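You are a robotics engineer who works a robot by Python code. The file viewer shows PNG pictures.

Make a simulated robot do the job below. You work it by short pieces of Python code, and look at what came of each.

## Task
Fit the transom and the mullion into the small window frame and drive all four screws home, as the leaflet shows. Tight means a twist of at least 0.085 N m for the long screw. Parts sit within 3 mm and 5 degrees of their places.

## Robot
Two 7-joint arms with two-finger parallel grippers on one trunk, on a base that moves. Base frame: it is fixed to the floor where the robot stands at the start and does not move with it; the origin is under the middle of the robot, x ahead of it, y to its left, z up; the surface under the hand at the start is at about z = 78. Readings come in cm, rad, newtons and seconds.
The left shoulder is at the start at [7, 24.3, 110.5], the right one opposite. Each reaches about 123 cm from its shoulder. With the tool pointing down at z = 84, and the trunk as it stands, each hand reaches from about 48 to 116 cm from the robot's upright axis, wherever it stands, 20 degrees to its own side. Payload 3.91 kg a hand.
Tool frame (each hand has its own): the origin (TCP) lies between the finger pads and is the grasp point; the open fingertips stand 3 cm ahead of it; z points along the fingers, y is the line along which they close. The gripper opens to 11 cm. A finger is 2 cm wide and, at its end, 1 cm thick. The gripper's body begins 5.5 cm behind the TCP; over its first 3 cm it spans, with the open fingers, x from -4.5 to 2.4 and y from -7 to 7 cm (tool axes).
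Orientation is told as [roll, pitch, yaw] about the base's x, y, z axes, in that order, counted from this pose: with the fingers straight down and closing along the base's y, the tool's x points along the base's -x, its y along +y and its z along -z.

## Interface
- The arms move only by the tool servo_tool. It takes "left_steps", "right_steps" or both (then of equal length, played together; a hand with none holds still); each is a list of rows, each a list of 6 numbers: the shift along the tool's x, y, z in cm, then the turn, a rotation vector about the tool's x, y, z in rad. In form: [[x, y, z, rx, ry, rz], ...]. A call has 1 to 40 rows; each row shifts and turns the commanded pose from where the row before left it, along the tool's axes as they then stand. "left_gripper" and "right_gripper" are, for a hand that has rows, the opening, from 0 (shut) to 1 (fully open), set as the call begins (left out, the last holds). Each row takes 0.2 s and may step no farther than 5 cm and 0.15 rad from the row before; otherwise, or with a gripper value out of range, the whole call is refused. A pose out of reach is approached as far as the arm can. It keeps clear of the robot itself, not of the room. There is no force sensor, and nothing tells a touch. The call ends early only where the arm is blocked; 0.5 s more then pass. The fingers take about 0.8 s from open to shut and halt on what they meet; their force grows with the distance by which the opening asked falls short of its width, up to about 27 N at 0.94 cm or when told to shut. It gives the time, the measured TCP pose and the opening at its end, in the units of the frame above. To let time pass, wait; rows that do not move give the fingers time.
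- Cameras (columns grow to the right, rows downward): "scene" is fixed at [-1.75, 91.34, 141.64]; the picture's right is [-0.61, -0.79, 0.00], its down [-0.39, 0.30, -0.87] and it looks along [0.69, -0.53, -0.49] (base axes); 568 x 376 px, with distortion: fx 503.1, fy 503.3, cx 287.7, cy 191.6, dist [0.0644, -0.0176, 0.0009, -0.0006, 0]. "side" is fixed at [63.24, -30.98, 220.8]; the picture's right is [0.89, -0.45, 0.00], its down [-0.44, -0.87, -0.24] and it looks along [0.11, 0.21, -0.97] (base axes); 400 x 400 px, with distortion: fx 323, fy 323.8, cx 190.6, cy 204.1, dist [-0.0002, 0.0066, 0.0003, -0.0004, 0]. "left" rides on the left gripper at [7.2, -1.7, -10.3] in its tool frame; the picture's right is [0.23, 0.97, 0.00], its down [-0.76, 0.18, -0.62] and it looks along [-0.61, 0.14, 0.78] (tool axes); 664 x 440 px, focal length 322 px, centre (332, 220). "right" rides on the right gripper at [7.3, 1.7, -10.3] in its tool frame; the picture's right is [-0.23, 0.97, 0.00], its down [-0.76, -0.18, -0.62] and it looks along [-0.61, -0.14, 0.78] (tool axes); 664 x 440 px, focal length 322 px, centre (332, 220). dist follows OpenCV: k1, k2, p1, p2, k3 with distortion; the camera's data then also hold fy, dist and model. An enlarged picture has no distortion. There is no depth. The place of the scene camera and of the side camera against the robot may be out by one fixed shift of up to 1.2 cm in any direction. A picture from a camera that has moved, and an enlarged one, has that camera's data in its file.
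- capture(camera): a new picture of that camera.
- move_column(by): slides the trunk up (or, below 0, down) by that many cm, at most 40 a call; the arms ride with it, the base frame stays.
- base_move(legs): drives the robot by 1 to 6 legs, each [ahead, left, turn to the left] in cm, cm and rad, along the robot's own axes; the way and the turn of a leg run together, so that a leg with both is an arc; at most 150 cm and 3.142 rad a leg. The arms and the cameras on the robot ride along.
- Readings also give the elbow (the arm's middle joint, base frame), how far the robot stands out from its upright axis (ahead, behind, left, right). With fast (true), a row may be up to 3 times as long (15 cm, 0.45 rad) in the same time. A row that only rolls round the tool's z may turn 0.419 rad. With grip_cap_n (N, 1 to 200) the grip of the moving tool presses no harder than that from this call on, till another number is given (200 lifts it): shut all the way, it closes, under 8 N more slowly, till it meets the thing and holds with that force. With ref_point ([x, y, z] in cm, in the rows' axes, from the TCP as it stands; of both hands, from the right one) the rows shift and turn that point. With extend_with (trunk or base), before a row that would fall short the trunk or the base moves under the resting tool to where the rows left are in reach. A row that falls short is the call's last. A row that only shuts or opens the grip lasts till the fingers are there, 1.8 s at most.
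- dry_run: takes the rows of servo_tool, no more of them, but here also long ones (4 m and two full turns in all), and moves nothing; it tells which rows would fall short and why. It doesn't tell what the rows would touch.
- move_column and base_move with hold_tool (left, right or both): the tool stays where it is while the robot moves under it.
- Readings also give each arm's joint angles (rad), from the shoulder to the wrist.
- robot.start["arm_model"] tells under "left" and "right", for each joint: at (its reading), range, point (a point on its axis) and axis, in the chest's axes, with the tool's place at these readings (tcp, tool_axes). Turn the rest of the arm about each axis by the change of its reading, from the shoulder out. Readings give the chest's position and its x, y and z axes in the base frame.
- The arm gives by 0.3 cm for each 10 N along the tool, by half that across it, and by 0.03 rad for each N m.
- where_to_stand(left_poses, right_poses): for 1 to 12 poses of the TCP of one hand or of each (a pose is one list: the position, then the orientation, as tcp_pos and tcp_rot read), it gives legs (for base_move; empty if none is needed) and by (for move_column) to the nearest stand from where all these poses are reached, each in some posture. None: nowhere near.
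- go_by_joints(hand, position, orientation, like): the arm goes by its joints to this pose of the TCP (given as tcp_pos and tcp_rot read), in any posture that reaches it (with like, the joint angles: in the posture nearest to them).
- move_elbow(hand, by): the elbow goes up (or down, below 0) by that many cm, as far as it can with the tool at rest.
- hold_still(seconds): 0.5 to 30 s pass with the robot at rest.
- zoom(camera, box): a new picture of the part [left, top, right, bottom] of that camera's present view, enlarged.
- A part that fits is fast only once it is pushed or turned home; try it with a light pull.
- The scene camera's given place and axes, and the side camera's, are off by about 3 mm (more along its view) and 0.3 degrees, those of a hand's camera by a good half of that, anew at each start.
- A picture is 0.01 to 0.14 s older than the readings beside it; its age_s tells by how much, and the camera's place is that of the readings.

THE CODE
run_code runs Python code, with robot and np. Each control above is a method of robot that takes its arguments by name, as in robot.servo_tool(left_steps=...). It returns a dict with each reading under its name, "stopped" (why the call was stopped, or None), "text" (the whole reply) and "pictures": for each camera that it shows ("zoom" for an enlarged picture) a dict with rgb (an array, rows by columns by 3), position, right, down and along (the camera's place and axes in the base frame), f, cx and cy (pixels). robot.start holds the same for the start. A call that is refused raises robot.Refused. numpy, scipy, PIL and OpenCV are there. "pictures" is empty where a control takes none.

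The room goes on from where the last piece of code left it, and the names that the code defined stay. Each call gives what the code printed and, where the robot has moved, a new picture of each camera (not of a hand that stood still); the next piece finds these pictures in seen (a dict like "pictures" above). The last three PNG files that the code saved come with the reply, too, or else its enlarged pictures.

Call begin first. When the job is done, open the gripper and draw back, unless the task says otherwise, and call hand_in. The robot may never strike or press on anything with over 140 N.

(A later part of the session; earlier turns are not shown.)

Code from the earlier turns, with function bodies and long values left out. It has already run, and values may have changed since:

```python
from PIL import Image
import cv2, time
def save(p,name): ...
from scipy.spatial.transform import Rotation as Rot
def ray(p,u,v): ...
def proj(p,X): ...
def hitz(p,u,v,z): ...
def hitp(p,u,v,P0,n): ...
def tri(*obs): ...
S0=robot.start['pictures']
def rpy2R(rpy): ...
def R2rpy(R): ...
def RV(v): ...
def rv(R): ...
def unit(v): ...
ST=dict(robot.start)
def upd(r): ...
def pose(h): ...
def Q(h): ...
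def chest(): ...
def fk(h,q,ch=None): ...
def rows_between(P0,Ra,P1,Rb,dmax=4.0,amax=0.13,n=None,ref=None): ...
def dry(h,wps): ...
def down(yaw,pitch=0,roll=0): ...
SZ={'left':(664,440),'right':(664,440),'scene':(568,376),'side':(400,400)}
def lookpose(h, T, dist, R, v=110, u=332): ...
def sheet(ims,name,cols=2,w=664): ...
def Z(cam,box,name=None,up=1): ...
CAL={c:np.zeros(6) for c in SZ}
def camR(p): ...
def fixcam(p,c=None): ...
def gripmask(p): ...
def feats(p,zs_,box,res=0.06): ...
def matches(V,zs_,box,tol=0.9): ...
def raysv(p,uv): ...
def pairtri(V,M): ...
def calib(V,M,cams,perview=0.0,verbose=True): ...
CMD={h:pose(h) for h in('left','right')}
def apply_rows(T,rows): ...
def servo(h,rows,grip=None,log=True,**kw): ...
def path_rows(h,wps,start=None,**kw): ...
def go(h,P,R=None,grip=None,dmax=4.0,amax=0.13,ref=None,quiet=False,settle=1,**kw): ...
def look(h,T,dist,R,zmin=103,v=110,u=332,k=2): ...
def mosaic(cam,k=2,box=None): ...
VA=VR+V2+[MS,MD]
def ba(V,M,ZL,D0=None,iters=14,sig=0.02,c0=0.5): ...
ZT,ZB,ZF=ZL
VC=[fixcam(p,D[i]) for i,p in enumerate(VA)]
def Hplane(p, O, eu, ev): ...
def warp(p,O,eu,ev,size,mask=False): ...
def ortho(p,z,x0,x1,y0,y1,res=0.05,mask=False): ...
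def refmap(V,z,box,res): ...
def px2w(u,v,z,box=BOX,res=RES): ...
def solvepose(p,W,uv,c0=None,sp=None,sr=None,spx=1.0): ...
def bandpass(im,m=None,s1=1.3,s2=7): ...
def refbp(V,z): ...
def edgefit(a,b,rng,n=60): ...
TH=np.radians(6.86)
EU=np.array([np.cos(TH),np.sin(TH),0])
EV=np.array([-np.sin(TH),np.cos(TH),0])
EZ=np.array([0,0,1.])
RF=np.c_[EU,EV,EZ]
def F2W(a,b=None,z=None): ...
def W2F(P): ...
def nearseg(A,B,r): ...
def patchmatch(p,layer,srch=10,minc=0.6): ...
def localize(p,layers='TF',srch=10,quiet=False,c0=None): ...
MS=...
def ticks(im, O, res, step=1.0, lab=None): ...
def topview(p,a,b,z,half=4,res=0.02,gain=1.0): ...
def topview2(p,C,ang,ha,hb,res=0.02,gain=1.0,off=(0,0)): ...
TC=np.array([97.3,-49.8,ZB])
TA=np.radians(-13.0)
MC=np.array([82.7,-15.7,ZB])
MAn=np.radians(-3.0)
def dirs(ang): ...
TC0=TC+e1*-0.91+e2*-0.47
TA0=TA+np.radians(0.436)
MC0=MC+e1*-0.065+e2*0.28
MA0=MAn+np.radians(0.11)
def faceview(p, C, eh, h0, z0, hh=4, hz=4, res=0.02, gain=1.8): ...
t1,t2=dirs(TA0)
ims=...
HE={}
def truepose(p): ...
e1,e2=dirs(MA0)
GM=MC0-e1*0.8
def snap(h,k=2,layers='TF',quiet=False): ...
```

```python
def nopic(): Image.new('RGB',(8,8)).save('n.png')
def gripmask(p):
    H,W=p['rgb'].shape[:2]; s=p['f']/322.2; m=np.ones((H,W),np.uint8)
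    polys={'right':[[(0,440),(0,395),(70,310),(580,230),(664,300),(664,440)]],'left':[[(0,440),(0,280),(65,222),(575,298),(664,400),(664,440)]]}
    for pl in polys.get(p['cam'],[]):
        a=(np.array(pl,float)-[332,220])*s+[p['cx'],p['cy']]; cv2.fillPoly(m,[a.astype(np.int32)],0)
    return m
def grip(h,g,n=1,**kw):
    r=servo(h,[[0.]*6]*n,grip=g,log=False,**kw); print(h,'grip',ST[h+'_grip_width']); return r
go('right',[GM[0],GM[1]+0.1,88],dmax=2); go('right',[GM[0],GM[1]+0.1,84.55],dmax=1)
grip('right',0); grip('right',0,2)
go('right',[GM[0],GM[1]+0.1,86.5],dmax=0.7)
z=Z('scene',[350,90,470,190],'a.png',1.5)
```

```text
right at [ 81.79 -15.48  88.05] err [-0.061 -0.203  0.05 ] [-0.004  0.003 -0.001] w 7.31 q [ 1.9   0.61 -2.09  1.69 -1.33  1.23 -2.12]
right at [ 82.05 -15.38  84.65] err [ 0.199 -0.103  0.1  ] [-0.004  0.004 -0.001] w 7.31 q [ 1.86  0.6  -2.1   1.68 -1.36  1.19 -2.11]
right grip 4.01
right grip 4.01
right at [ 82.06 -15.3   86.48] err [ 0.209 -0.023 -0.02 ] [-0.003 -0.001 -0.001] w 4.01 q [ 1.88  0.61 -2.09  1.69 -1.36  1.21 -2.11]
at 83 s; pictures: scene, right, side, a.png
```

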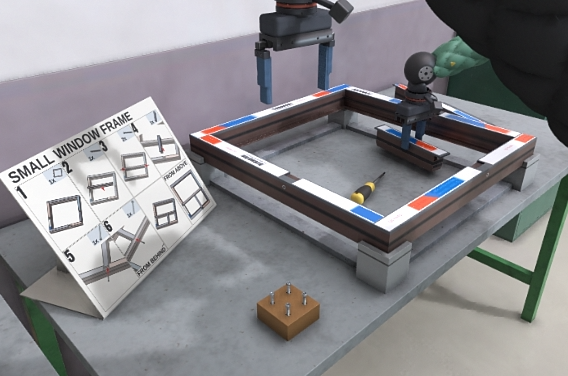

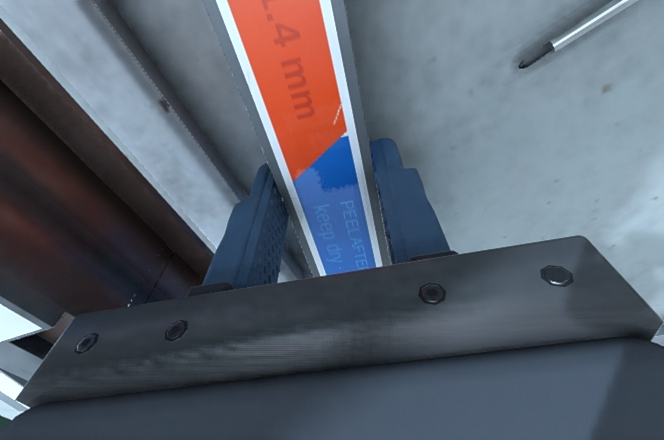

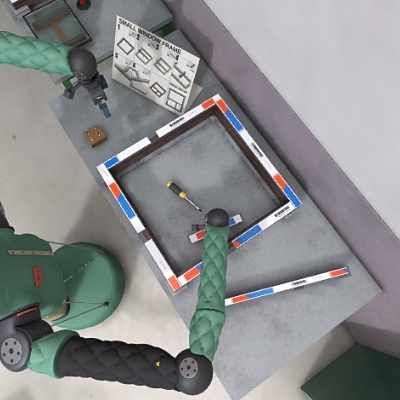

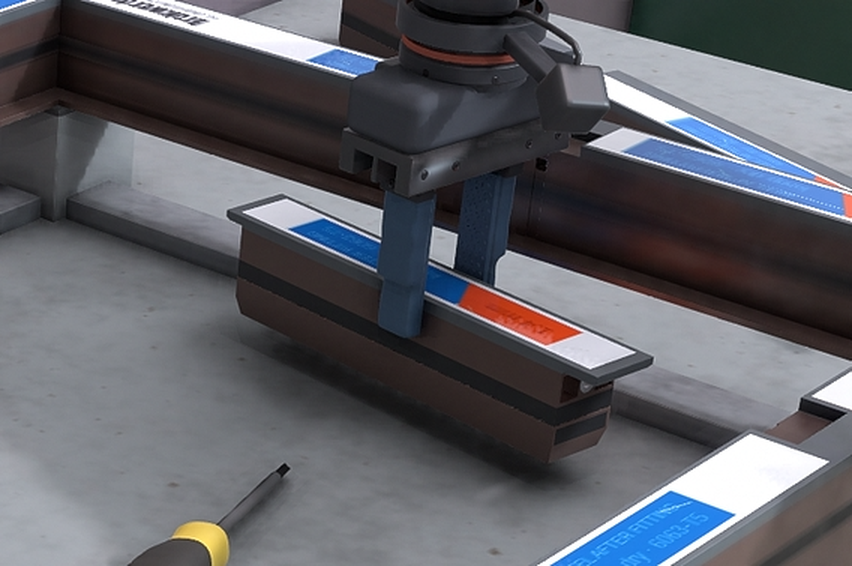

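```python
go('right',[GM[0],GM[1]+0.1,102],dmax=3)
PK=F2W(14.5,-36,0)
go('right',[PK[0],PK[1],102],down(TH-np.pi/2),dmax=2.5,amax=0.1)
Z('scene',[380,110,470,170],'a.png',1.5)
go('right',[PK[0],PK[1],87],dmax=2)
Z('side',[110,150,230,270],'b.png',2);
```

```text
right at [ 82.01 -15.23 102.02] err [0.159 0.047 0.02 ] [-0.003 -0.002 -0.002] w 4.01 q [ 2.04  0.62 -2.02  1.67 -1.22  1.38 -2.15]
right at [ 67.27  -3.73 101.92] err [ 0.06  -0.076 -0.08 ] [-0.003  0.005 -0.001] w 4.01 q [ 2.23  0.48 -2.14  1.97 -1.09  1.18 -0.47]
right at [67.42 -3.57 87.08] err [0.21  0.084 0.08 ] [-0.005  0.004 -0.001] w 4.01 q [ 2.04  0.45 -2.22  1.99 -1.31  1.04 -0.36]
at 91 s; pictures: scene, right, side, a.png, b.png
```

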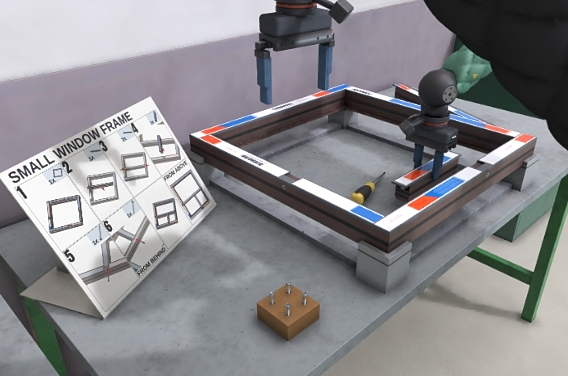

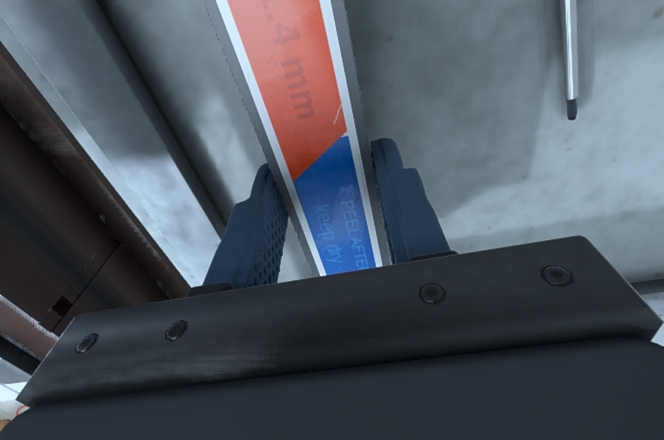

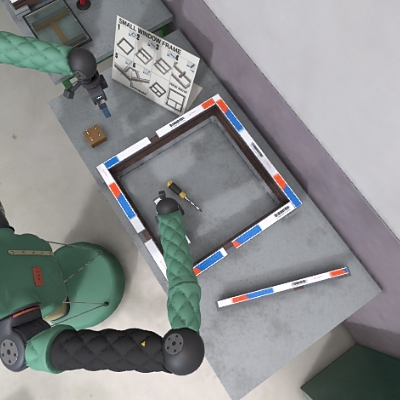

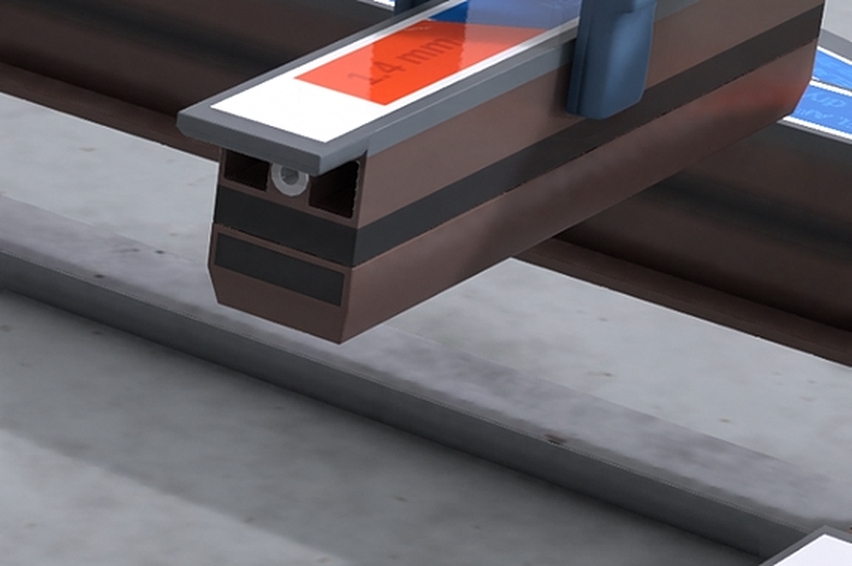

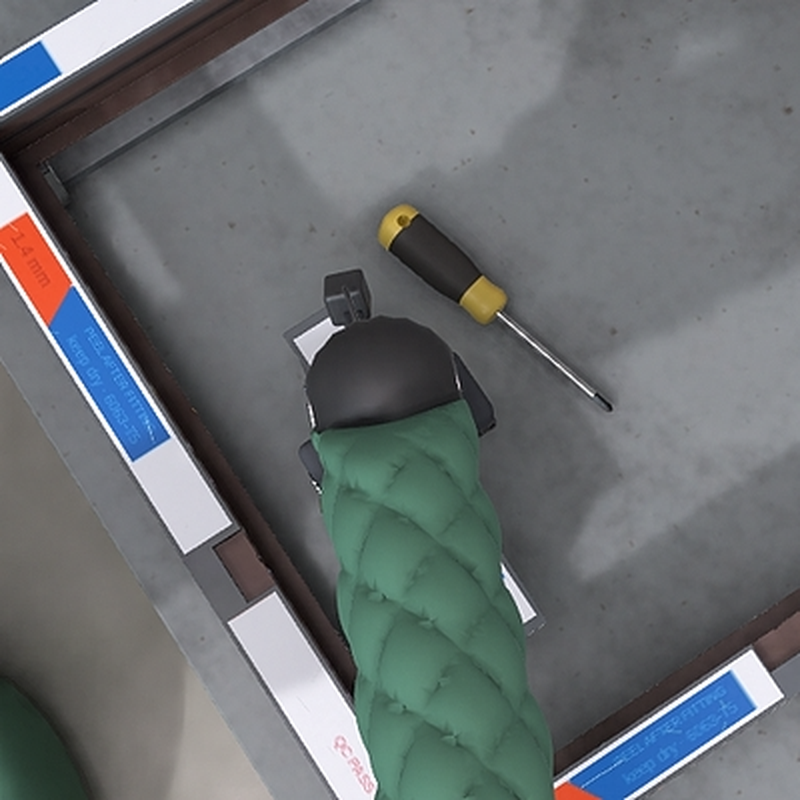

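```python
go('right',[PK[0],PK[1],84.45],dmax=0.5,settle=2)
grip('right',0.62); grip('right',0.62,2)
go('right',[PK[0],PK[1],100],dmax=3)
DA=np.radians(-65)
pd1=look('right',[77.5,4.5,79],26,down(DA+np.pi/2-0.2)@RV([0,0.2,0]),zmin=96,v=90,k=3)
pd1=localize(pd1)
Image.fromarray(pd1['rgb'][:700,300:1700]).save('a.png')
```

```text
right at [67.36 -3.66 84.73] err [ 0.15  -0.006  0.28 ] [-0.004  0.003 -0.001] w 4.01 q [ 2.01  0.44 -2.23  1.98 -1.35  1.01 -0.35]
right grip 6.79
right grip 6.79
right at [ 67.4   -3.71 100.03] err [ 0.19  -0.056  0.03 ] [-0.005  0.004 -0.001] w 6.79 q [ 2.17  0.5  -2.1   1.98 -1.15  1.2  -0.44]
low [80.31   5.233 93.297]
right at [80.38  5.12 96.02] err [ 0.07  -0.113  0.02 ] [-0.    -0.002 -0.001] w 6.79 q [ 1.83  0.3  -1.86  1.48 -1.15  1.52 -2.28]
loc right [52, 0] inl 39 med px 0.48 d [-0.02 -0.1  -0.01  0.13  0.06 -0.16] sd [0.021 0.032 0.01 ]
at 99 s; pictures: scene, right, side, a.png
```

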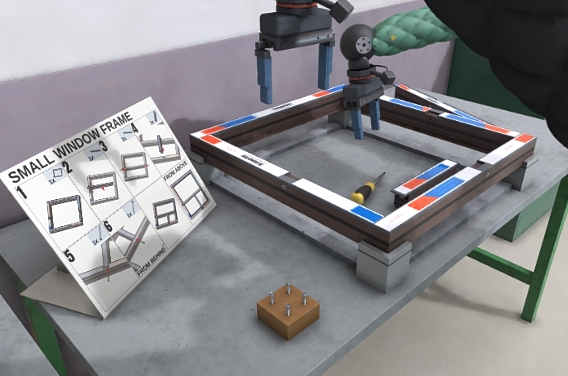

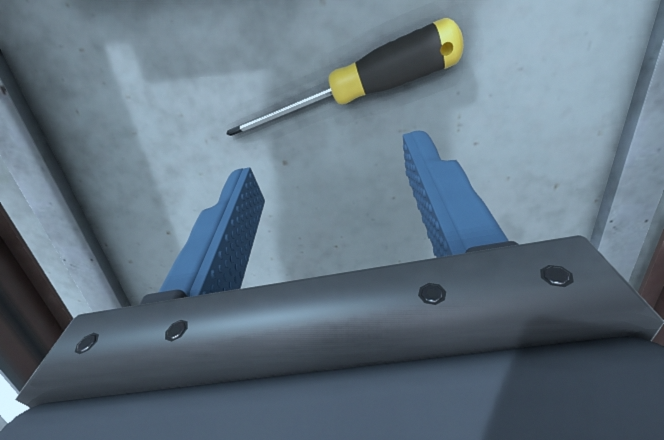

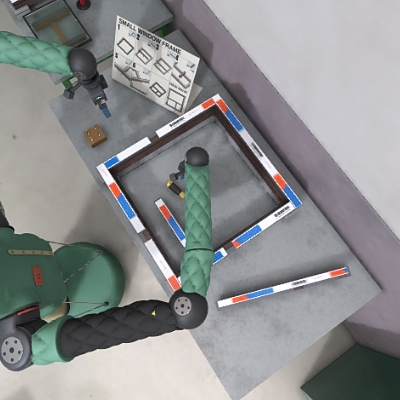

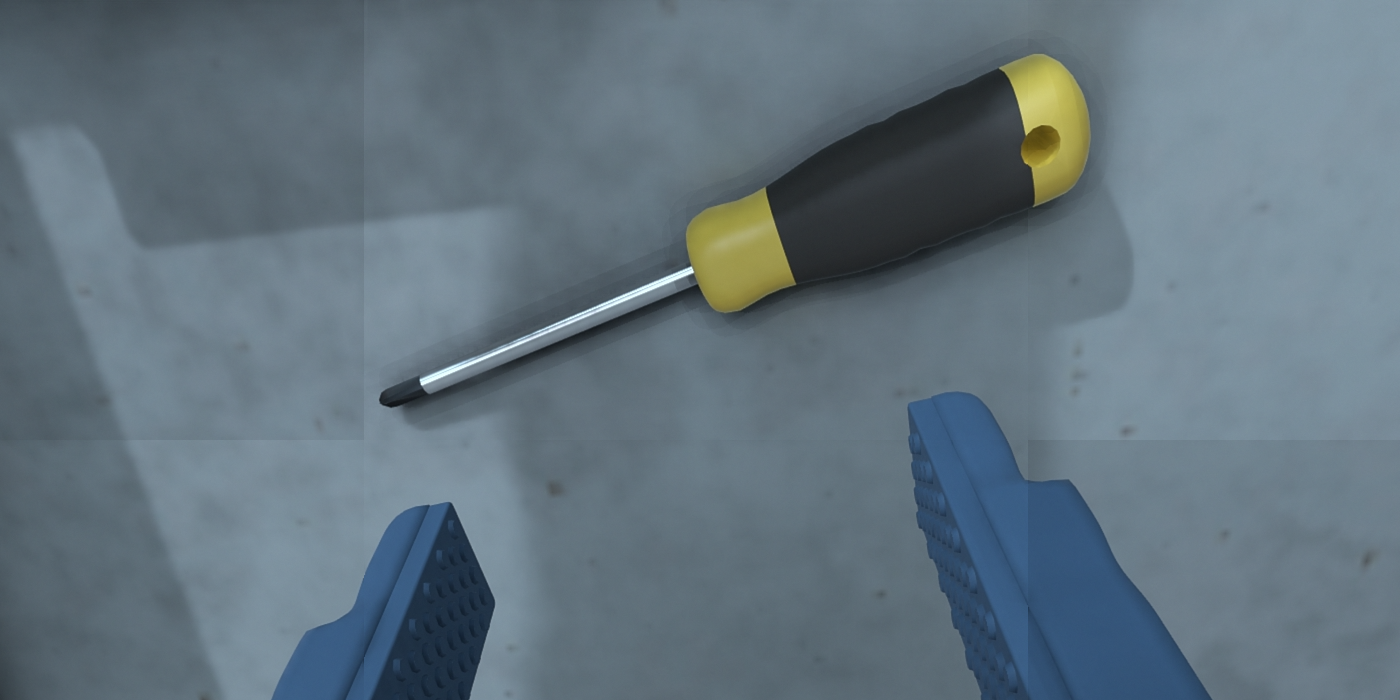

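```python
zs2=Z('scene',[340,160,400,212],None,1.5)
def crop(p,uv,half=60,up=3,gain=1.0,marks=()):
    u0,v0=int(round(uv[0]-half)),int(round(uv[1]-half)); M=np.array([[up,0,-u0*up+(up-1)/2],[0,up,-v0*up+(up-1)/2]],float)
    im=cv2.warpAffine(np.asarray(p['rgb']).astype(np.uint8),M,(int(2*half*up),)*2,flags=cv2.INTER_CUBIC)
    if gain!=1: im=(255*(im/255.)**(1/gain)).astype(np.uint8)
    q=dict(p); q.update(rgb=im,f=p['f']*up,cx=(p['cx']-u0)*up,cy=(p['cy']-v0)*up); return q
def mark(p,pts,col=(255,0,0),r=5,lines=False):
    im=np.array(p['rgb']).astype(np.uint8).copy(); uv=np.atleast_2d(proj(p,pts))
    for u,v in uv: cv2.circle(im,(int((u-.5)*16),int((v-.5)*16)),r*16,col,1,cv2.LINE_AA,4)
    if lines:
        for a,b in zip(uv[:-1],uv[1:]): cv2.line(im,tuple(((a-.5)*16).astype(int)),tuple(((b-.5)*16).astype(int)),col,1,cv2.LINE_AA,4)
    q=dict(p);q['rgb']=im; return q
Image.fromarray(zs2['rgb']).save('a.png')
```

```text
at 99 s; pictures: a.png
```

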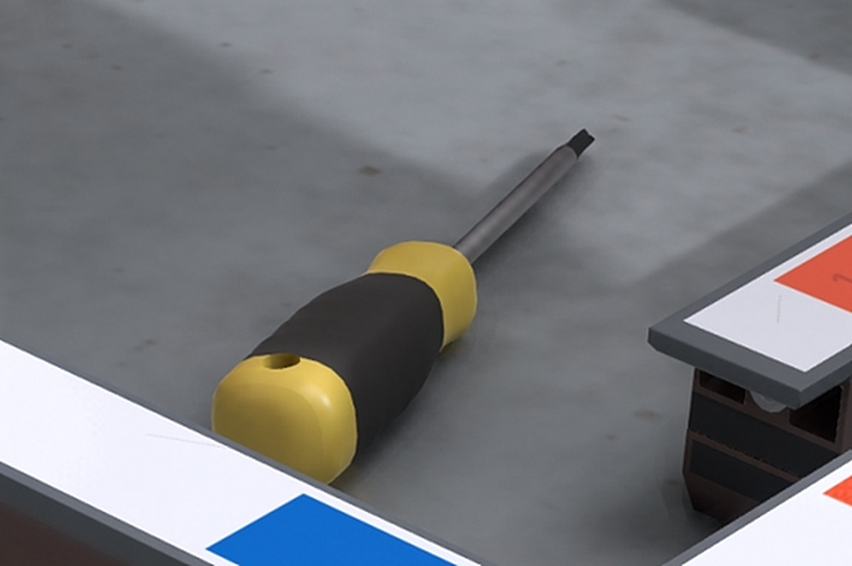

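```python
def lineplane(p,a,b):
    o,d1=ray(p,*a);_,d2=ray(p,*b); return o,unit(np.cross(d1,d2))
def line3(*obs):
    pl=[lineplane(*o) for o in obs]; N=np.array([n for o,n in pl]); d=np.linalg.svd(N)[2][-1]
    X=np.linalg.lstsq(np.vstack([N,d]),np.r_[[o@n for o,n in pl],0],rcond=None)[0]; return X,d
def online(X,d,p,u,v):
    o,e=ray(p,u,v); n=np.cross(e,np.cross(d,e)); return X+d*((o-X)@n)/(d@n)
X,d=line3((pd1,(725,385.5),(992,276)),(zs2,(463,255),(567,153)))
tip=online(X,d,pd1,679,401); neck=online(X,d,pd1,992,276); end=online(X,d,pd1,1387,115)
print(tip,neck,end,np.linalg.norm(tip-neck),np.linalg.norm(tip-end),d); print(W2F(tip),W2F(end))
print(tri((pd1,680,401),(zs2,589,134)))
DRV0=(tip.copy(),end.copy())
dd=unit(tip-end); C=end.copy()
im=topview2(pd1,C,np.arctan2(dd[1],dd[0]),11,3,res=0.025,off=(10,0)); Image.fromarray(im).save('a.png')
```

```text
[81.57  -5.041 78.728] [77.822  4.293 79.077] [73.871 14.133 79.445] 10.064366025261815 20.67491066388925 [-0.372  0.927  0.035]
[ 28.592 -39.093  78.728] [ 23.238 -19.136  79.445]
(array([81.496, -5.032, 78.728]), array([0.012, 0.012]))
at 99 s; pictures: a.png
```

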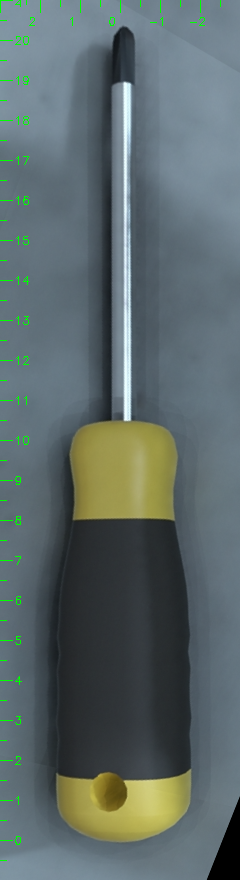

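```python
DA=np.arctan2(dd[1],dd[0]); GD=end+dd*4.3; print(np.degrees(DA),GD)
go('right',[GD[0]-0.1,GD[1]+0.1,96],down(DA),grip=0.55)
go('right',[GD[0]-0.1,GD[1]+0.1,84.5],dmax=2,settle=2)
p=snap('right'); P,R=truepose(p); print(P,GD)
nopic()
```

```text
-68.12194048149588 [75.472 10.145 79.296]
right at [75.4  10.34 96.04] err [0.028 0.095 0.04 ] [-0.008  0.004 -0.003] w 6.08 q [ 2.02  0.23 -2.05  1.66 -1.15  1.21 -0.71]
right at [75.47 10.17 84.49] err [ 0.098 -0.075 -0.01 ] [-0.006  0.002 -0.001] w 6.08 q [ 1.91  0.2  -2.13  1.65 -1.24  1.09 -0.67]
loc right [7, 0] inl 7 med px 0.27 d [-0.04  0.01  0.04 -0.05 -0.02 -0.05] sd [0.034 0.029 0.014]
 true-cmd [ 0.145 -0.158 -0.001] [-0.71  0.43 -0.19]
[75.517 10.088 84.499] [75.472 10.145 79.296]
at 104 s; pictures: scene, right, side, n.png
```

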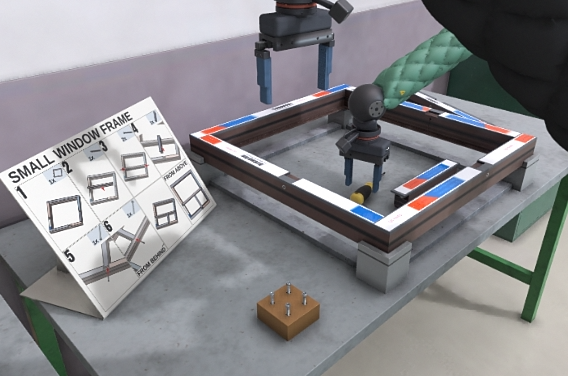

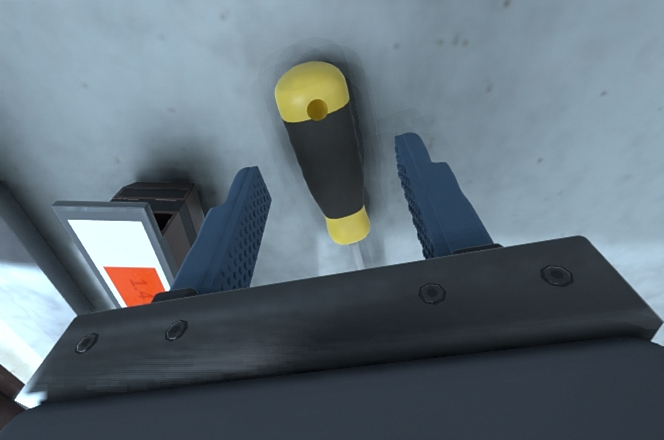

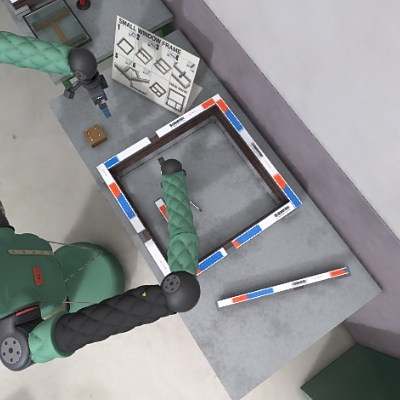

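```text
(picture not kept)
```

```python
go('right',[GD[0]-0.13,GD[1]+0.14,81.42],dmax=0.8,settle=2)
grip('right',0); grip('right',0,2)
go('right',[GD[0]-0.13,GD[1]+0.14,88],dmax=1.5)
Z('scene',[315,150,405,210],'a.png',1.5)
PD=F2W(41,-23,0)
go('right',[PD[0],PD[1],88],down(TH-np.pi/2),dmax=2.5)
go('right',[PD[0],PD[1],83],dmax=1.5)
Z('scene',[270,130,360,190],'b.png',1.5);
```

```text
right at [75.48 10.24 81.22] err [ 0.138 -0.045 -0.2  ] [-0.006  0.002 -0.001] w 6.08 q [ 1.87  0.19 -2.14  1.64 -1.28  1.06 -0.66]
right grip 3.3
right grip 3.3
right at [75.46 10.3  87.88] err [ 0.118  0.015 -0.12 ] [-0.003  0.001 -0.003] w 3.3 q [ 1.94  0.21 -2.1   1.66 -1.22  1.12 -0.68]
right at [92.07 12.31 87.98] err [ 0.103 -0.108 -0.02 ] [-0.003 -0.001 -0.002] w 3.3 q [ 1.83  0.06 -2.09  1.14 -1.12  1.24 -0.75]
right at [92.18 12.36 82.95] err [ 0.213 -0.058 -0.05 ] [-0.005 -0.002  0.   ] w 3.3 q [ 1.77  0.05 -2.11  1.13 -1.15  1.2  -0.75]
at 112 s; pictures: scene, right, side, a.png, b.png
```

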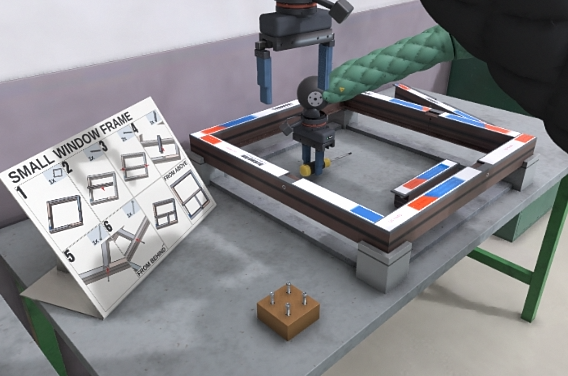

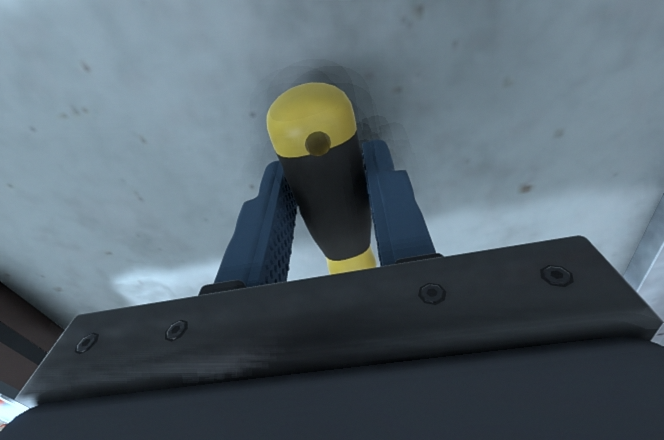

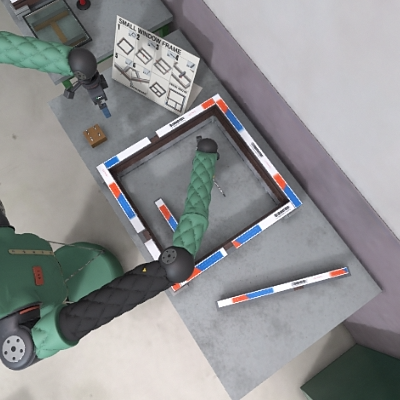

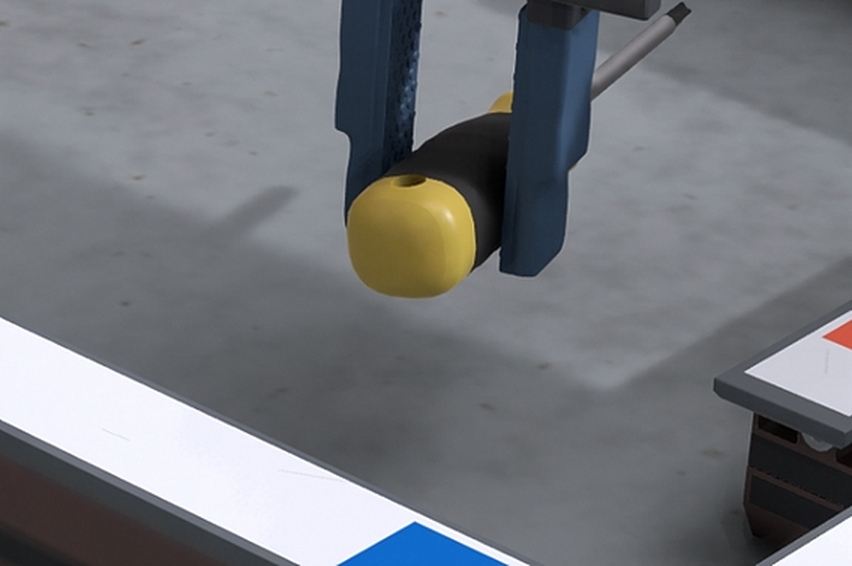

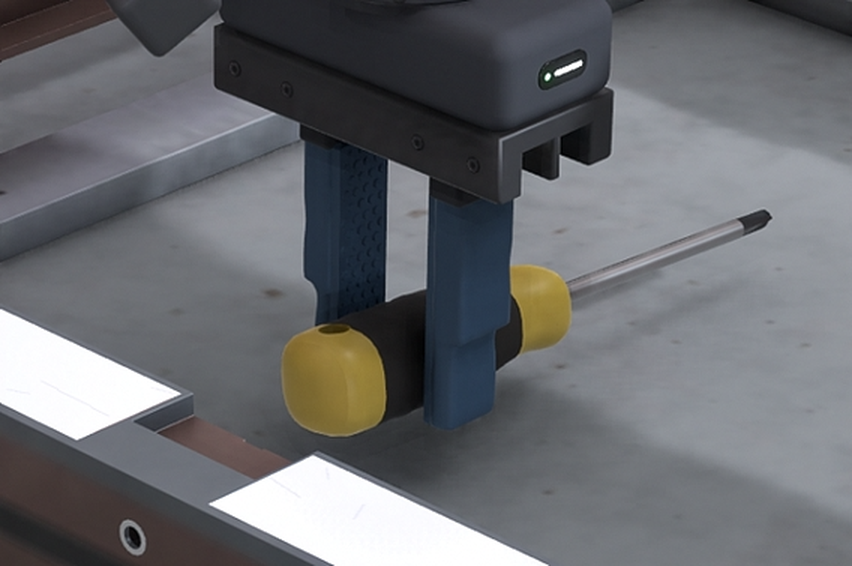

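```python
go('right',[PD[0],PD[1],81.4],dmax=0.5,settle=2)
grip('right',0.55); grip('right',0.55,2)
go('right',[PD[0],PD[1],102],dmax=3)
print(dry('right',[([TC0[0],TC0[1],102],down(TA0)),([TC0[0],TC0[1],82.3],None)]))
go('right',[TC0[0],TC0[1],102],down(TA0),grip=0.66)
go('right',[TC0[0]-0.15,TC0[1]+0.1,89],dmax=2.5,settle=3)
p=snap('right'); nopic()
```

```text
right at [92.19 12.38 81.24] err [ 0.223 -0.038 -0.16 ] [-0.005  0.     0.   ] w 3.3 q [ 1.75  0.05 -2.11  1.12 -1.16  1.19 -0.75]
right grip 6.07
right grip 6.07
right at [ 92.25  12.34 102.08] err [ 0.283 -0.078  0.08 ] [-0.004  0.001 -0.002] w 6.07 q [ 1.96  0.07 -2.03  1.12 -1.04  1.38 -0.78]
every row is in reach
right at [ 96.41 -49.89 102.23] err [0.102 0.163 0.23 ] [-0.003 -0.004  0.001] w 7.28 q [ 1.92  0.77 -2.    1.1  -1.27  1.51 -2.66]
right at [ 96.27 -49.97  89.24] err [ 0.112 -0.017  0.24 ] [-0.003 -0.002  0.001] w 7.28 q [ 1.81  0.78 -2.06  1.13 -1.28  1.36 -2.65]
loc right [25, 0] inl 22 med px 0.22 d [-0.08 -0.03  0.02  0.03  0.04 -0.04] sd [0.028 0.03  0.012]
 true-cmd [ 0.151 -0.083  0.235] [-0.28 -0.23  0.09]
at 123 s; pictures: scene, right, side, n.png
```

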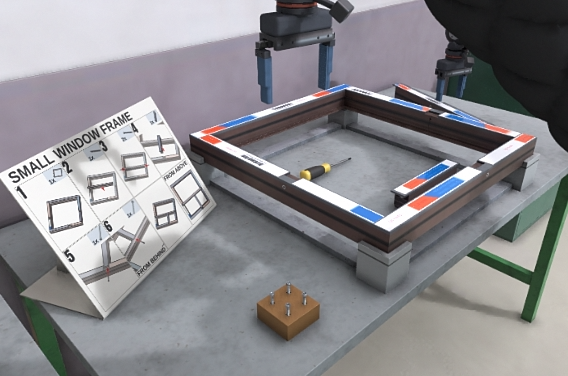

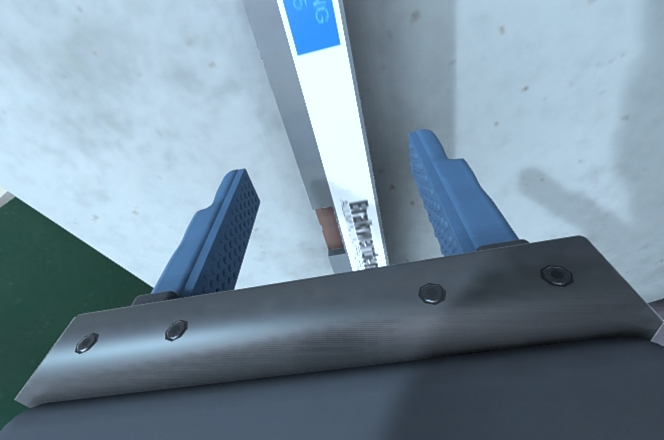

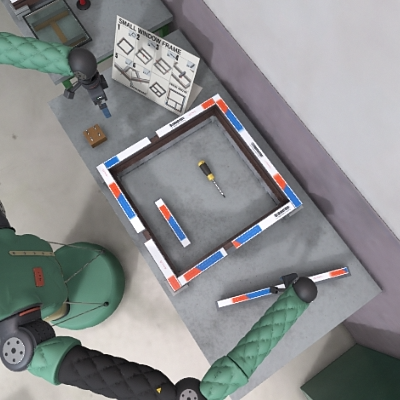

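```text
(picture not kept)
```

```python
go('right',[TC0[0]-0.15,TC0[1]+0.08,82.0],dmax=1.2,settle=2)
grip('right',0); grip('right',0,2)
pg=snap('right'); TG=truepose(pg); print(TG[0])
go('right',[TC0[0]-0.15,TC0[1]+0.08,85.0],dmax=0.6,settle=3)
Z('scene',[385,60,525,160],'a.png',1.5);
```

```text
right at [ 96.14 -50.1   82.14] err [-0.018 -0.127  0.14 ] [-0.003 -0.002  0.001] w 7.28 q [ 1.73  0.77 -2.05  1.11 -1.31  1.28 -2.65]
right grip 3.96
right grip 3.96
loc right [14, 0] inl 12 med px 0.24 d [ 0.03  0.01 -0.   -0.03  0.    0.02] sd [0.028 0.025 0.01 ]
 true-cmd [ 0.061 -0.161  0.15 ] [-0.   -0.31  0.14]
[ 96.219 -50.135  82.15 ]
right at [ 96.34 -50.08  85.02] err [ 0.182 -0.107  0.02 ] [-0. -0.  0.] w 3.96 q [ 1.77  0.78 -2.06  1.12 -1.29  1.31 -2.65]
at 128 s; pictures: scene, right, side, a.png
```

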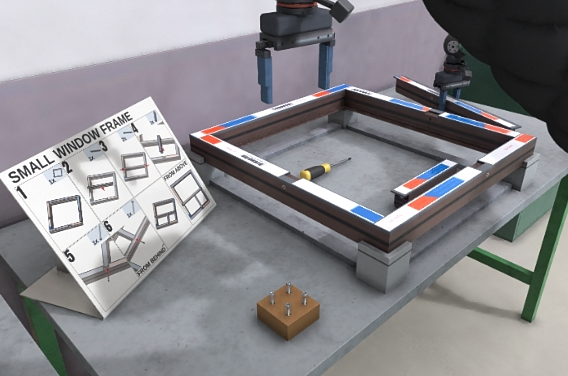

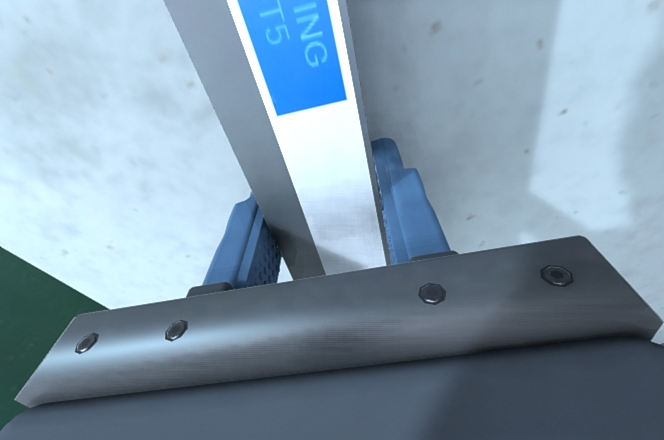

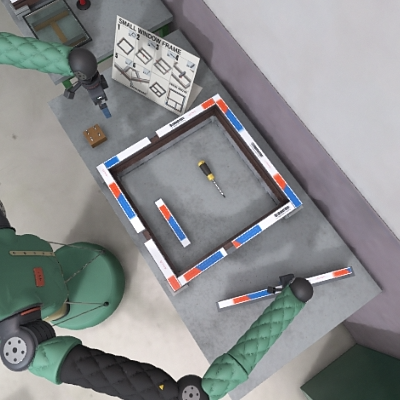

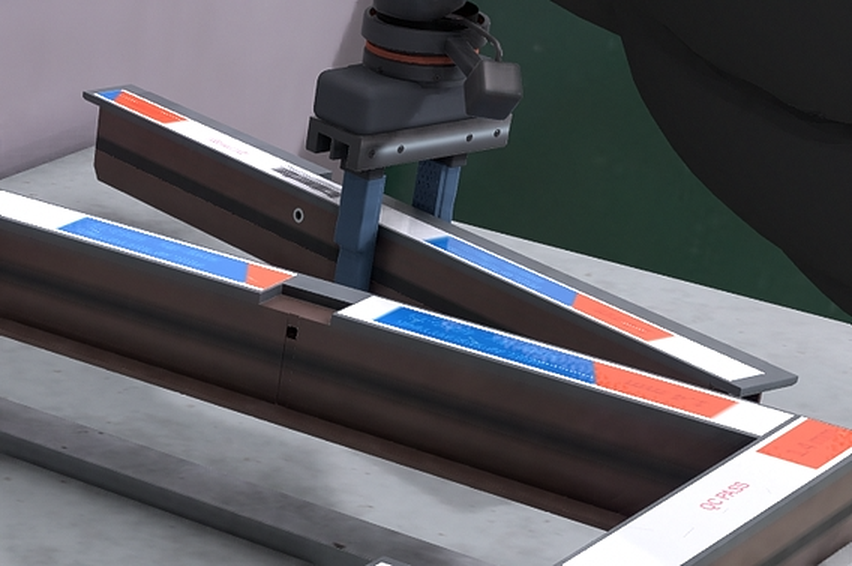

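```python
go('right',[TC0[0]-0.15,TC0[1]+0.08,102.0],dmax=2)
TF=F2W(27.7,-30.72,0)
go('right',[TF[0]-0.15,TF[1]+0.1,102],down(TH-np.pi/2),dmax=1.6,amax=0.05)
go('right',[TF[0]-0.15,TF[1]+0.1,96.6],dmax=1,settle=4)
def Zat(cam,P,k=6,name=None,up=1):
    W,H=SZ[cam]
    if cam in('scene','side'): p=fixcam(dict(S0[cam],cam=cam))
    else:
        o,Rc=HE[cam]; Pt,Rt=pose(cam); R=Rt@Rc; p=dict(position=Pt+Rt@o,right=R[:,0],down=R[:,1],along=R[:,2],f=322.2,cx=332.,cy=220.)
    u,v=proj(p,P); u=np.clip(u,W/k/2,W-W/k/2); v=np.clip(v,H/k/2,H-H/k/2)
    return Z(cam,[u-W/k/2,v-H/k/2,u+W/k/2,v+H/k/2],name,up)
zt=96.6+0.1+1.51
L=[Zat(c,F2W(27.7,b,zt-1)) for b in(-2,-59.5) for c in('side','scene')]
sheet([topview(L[0],27.7,-3,zt,gain=1.3),topview(L[1],27.7,-3,zt,gain=1.3),topview(L[2],27.7,-58.5,zt,gain=1.3),topview(L[3],27.7,-58.5,zt,gain=1.3)],'a.png',cols=4,w=400)
```

```text
right at [ 96.18 -49.99 101.99] err [ 0.022 -0.017 -0.01 ] [-0. -0.  0.] w 3.96 q [ 1.94  0.77 -2.03  1.1  -1.25  1.52 -2.66]
right at [ 79.65   3.36 101.95] err [ 0.116  0.095 -0.05 ] [-0.004  0.002 -0.003] w 3.96 q [ 2.07  0.33 -2.04  1.61 -1.1   1.28 -0.59]
right at [79.63  3.29 96.52] err [ 0.096  0.025 -0.08 ] [-0.004  0.002 -0.003] w 3.96 q [ 2.02  0.32 -2.08  1.63 -1.15  1.22 -0.57]
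at 141 s; pictures: scene, right, side, a.png
```

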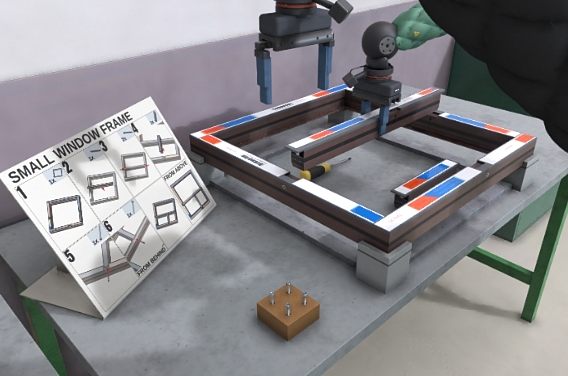

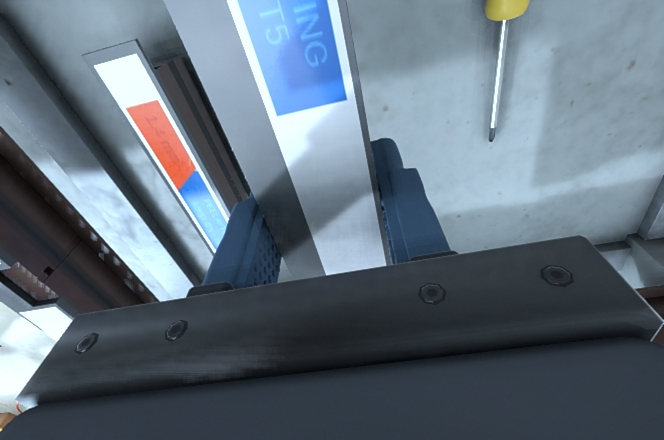

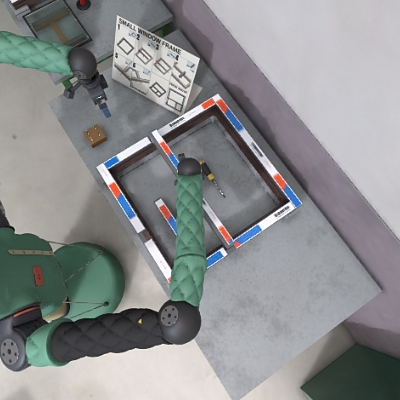

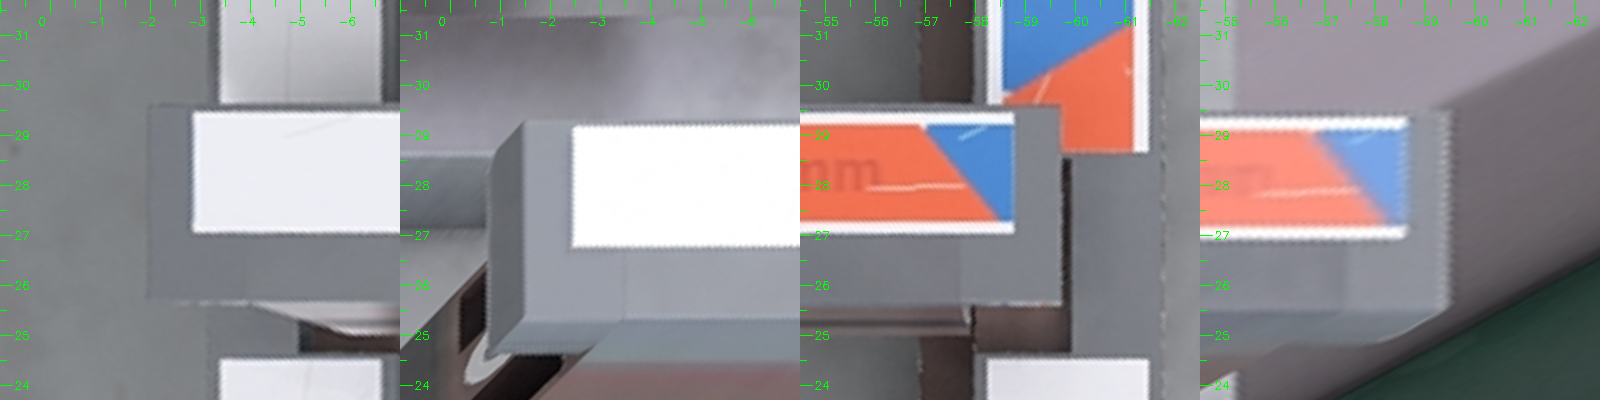

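```python
def profile(p,A,along,across,L,W,res=0.01):
    # mean grey along 'along' (length L, centred on A), sampled across (+-W)
    im=warp(p,np.array(A)-along*L/2-across*W,across*res,along*res*2,(int(2*W/res)+1,int(L/res/2)+1)).astype(np.float32)
    return np.arange(im.shape[1])*res-W,im.max(2).mean(0)
def edge(p,A,along,across,L,W,sign):
    t,g=profile(p,A,along,across,L,W); d=cv2.GaussianBlur(np.gradient(g)[None],(0,0),4)[0]*sign; k=int(np.argmax(d[3:-3]))+3
    s=slice(max(k-6,0),k+7); w=np.maximum(d[s]-0.5*d[k],0); return (t[s]*w).sum()/w.sum()
def filmend(p,C,out,side,hw,W=0.5):
    # C: guess of the middle of the film's end; out: outward along the bar
    C=np.array(C,float)
    for w in(W,0.15):
        e=edge(p,C,side,out,hw*1.2,w,-1); C=C+out*e
        a=edge(p,C-out*1.0+side*hw,out,side,1.2,w,-1); b=edge(p,C-out*1.0-side*hw,out,side,1.2,w,1); C=C+side*(a+b)/2
    return C
def barend(pics,C,out,side,hw,W=0.6):
    pts=[filmend(p,C,out,side,hw,W) for p in pics]
    if len(pics)==1: return pts[0]
    X,e=tri(*[(p,*proj(p,c)) for p,c in zip(pics,pts)])
    if e.max()>0.05: print('residual',e)
    return X
def transom(zt,cams=('side','scene'),show=None,g=(0,0)):
    o=[];ims=[]
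    for s in(1,-1):
        C=F2W(28.3+g[0],-30.71+g[1]+s*28.02,zt); L=[Zat(c,C) for c in cams]
        X=barend(L,C,EV*s,EU,1.215); o.append(W2F(X)-[28.3,-30.71+s*28.02,ZF]); ims+=[topview(q,27.7,-30.71+s*28,X[2],gain=1.3) for q in L]
    if show: sheet(ims,show,cols=len(ims),w=400)
    print('left end',o[0],'right end',o[1]); return np.array(o)
o=transom(98.3)
def nudge(h,dF=(0,0,0),wF=(0,0,0),**kw):
    P,R=CMD[h]; return go(h,P+RF@np.array(dF,float),RV(RF@np.array(wF,float))@R,**kw)
def fixbar(h,o,dz,L=56.04):
    m=o.mean(0); dl=(o[0]-o[1])/L
    return nudge(h,(-m[0],-m[1],dz),(-dl[2],0,dl[0]),dmax=0.5,settle=3)
fixbar('right',o,-0.6); o=transom(97.6,show='a.png')
```

```text
residual [0.183 0.183]
left end [ 0.004 -0.075  6.901] right end [-0.245 -0.165  7.301]
right at [79.86  3.44 95.99] err [ 0.22   0.041 -0.01 ] [-0.011  0.001 -0.007] w 3.96 q [ 2.02  0.32 -2.08  1.62 -1.15  1.22 -0.56]
left end [0.123 0.068 6.292] right end [0.062 0.097 6.444]
at 142 s; pictures: scene, right, side, a.png
```

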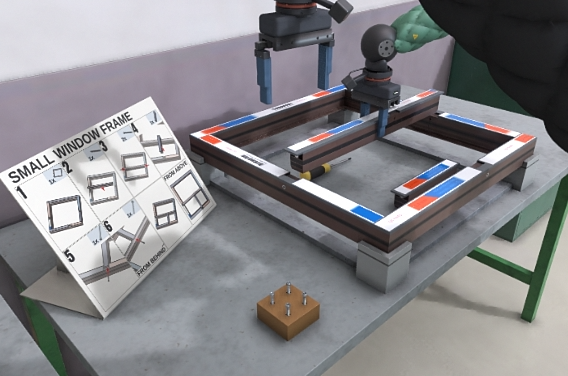

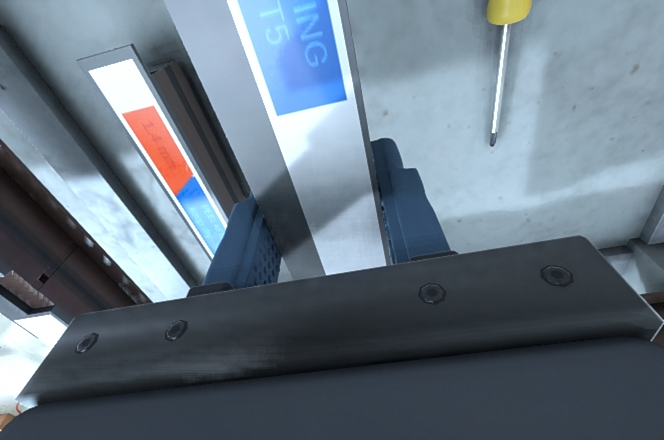

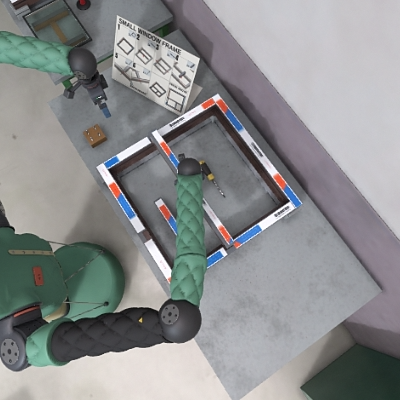

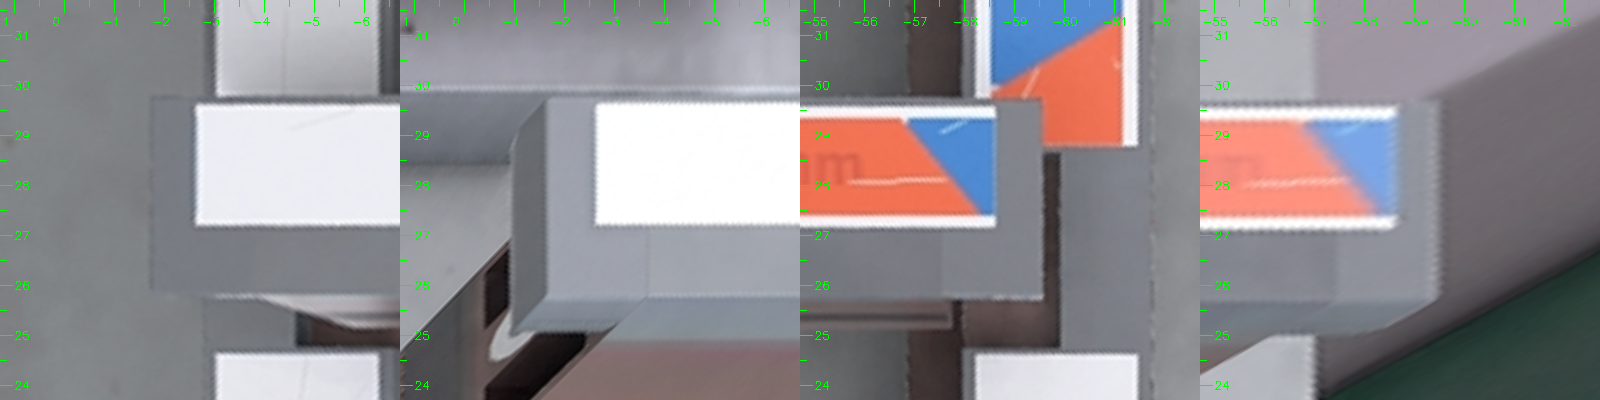

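```python
fixbar('right',o,-1.4); o=transom(ZF+4.95,)
fixbar('right',o,-2.5); o=transom(ZF+2.45)
fixbar('right',o,-1.7); o=transom(ZF+0.75,show='a.png')
```

```text
right at [79.73  3.16 94.52] err [ 0.172 -0.146 -0.08 ] [-0.008 -0.006 -0.007] w 3.96 q [ 2.    0.32 -2.08  1.63 -1.17  1.2  -0.56]
left end [ 0.043 -0.063  5.098] right end [ 0.005 -0.053  4.926]
right at [79.64  3.38 91.88] err [ 0.112  0.02  -0.22 ] [-0.005 -0.006 -0.008] w 3.96 q [ 1.98  0.31 -2.1   1.64 -1.19  1.17 -0.55]
left end [-0.024  0.005  2.508] right end [-0.053  0.031  2.318]
right at [79.67  3.37 90.48] err [0.102 0.023 0.08 ] [-0.    -0.002  0.   ] w 3.96 q [ 1.96  0.31 -2.11  1.64 -1.2   1.15 -0.55]
left end [-0.248 -0.006  0.919] right end [0.175 0.02  0.734]
at 147 s; pictures: scene, right, side, a.png
```

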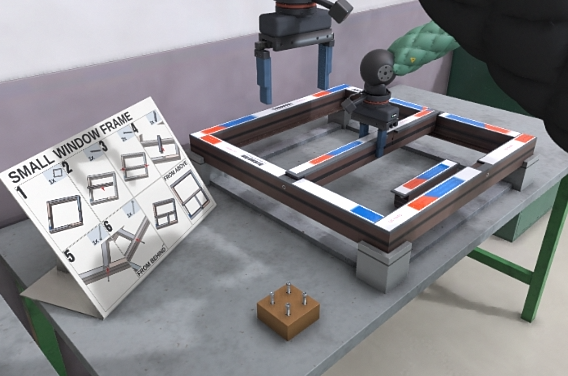

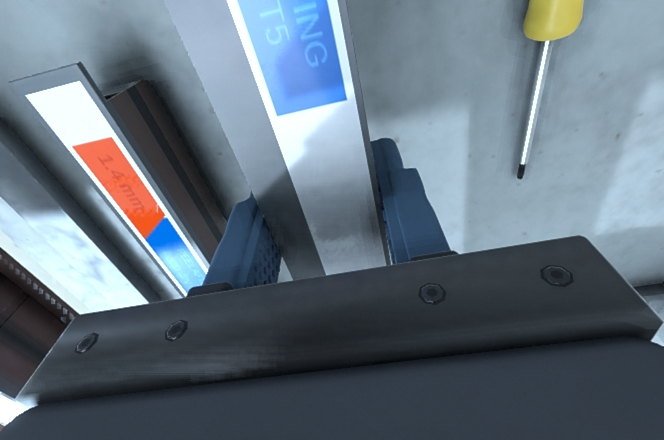

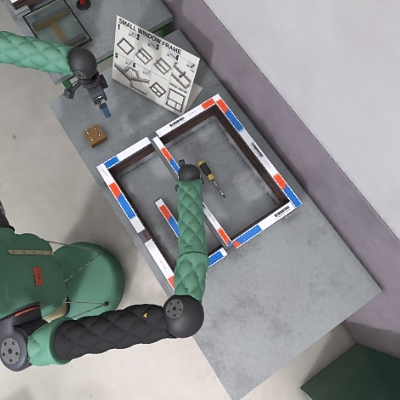

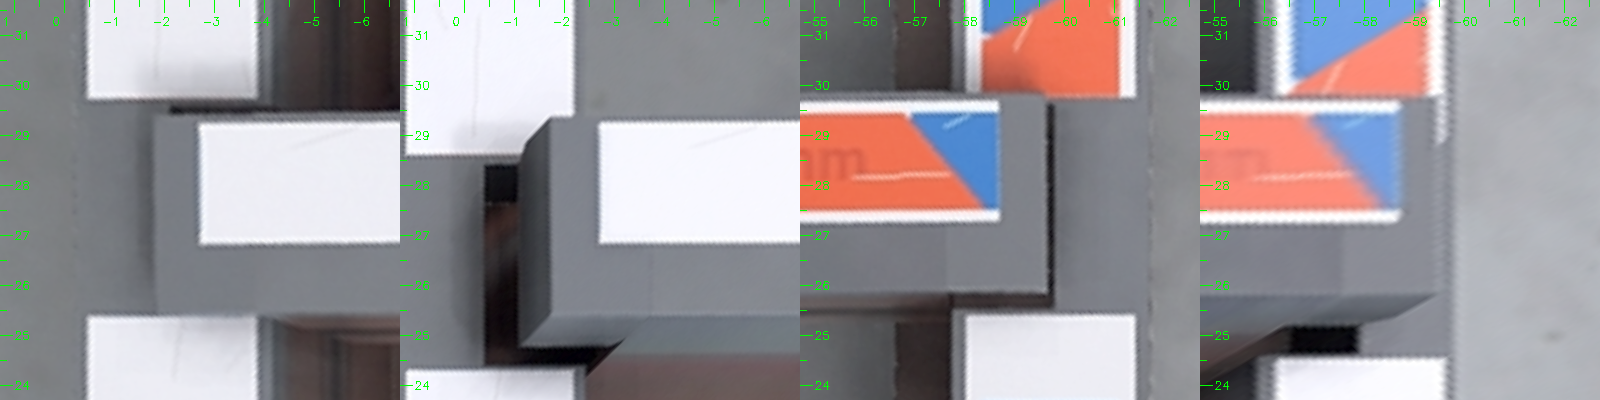

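```python
nudge('right',(0.035,0,-0.2),(0,0,-0.004),dmax=0.3,settle=3); o=transom(ZF+0.6)
nudge('right',(0,0,-0.35),dmax=0.2,settle=3); o=transom(ZF+0.25,show='a.png')
```

```text
right at [79.72  3.28 90.15] err [ 0.117 -0.071 -0.05 ] [-0.    -0.001 -0.003] w 3.96 q [ 1.96  0.31 -2.12  1.63 -1.2   1.15 -0.55]
left end [ 0.032 -0.015  0.659] right end [ 0.009 -0.013  0.514]
right at [79.68  3.5  89.79] err [ 0.077  0.149 -0.06 ] [-0.    -0.001 -0.003] w 3.96 q [ 1.96  0.31 -2.12  1.63 -1.2   1.14 -0.55]
left end [0.02  0.012 0.263] right end [0.    0.02  0.128]
at 149 s; pictures: scene, right, side, a.png
```

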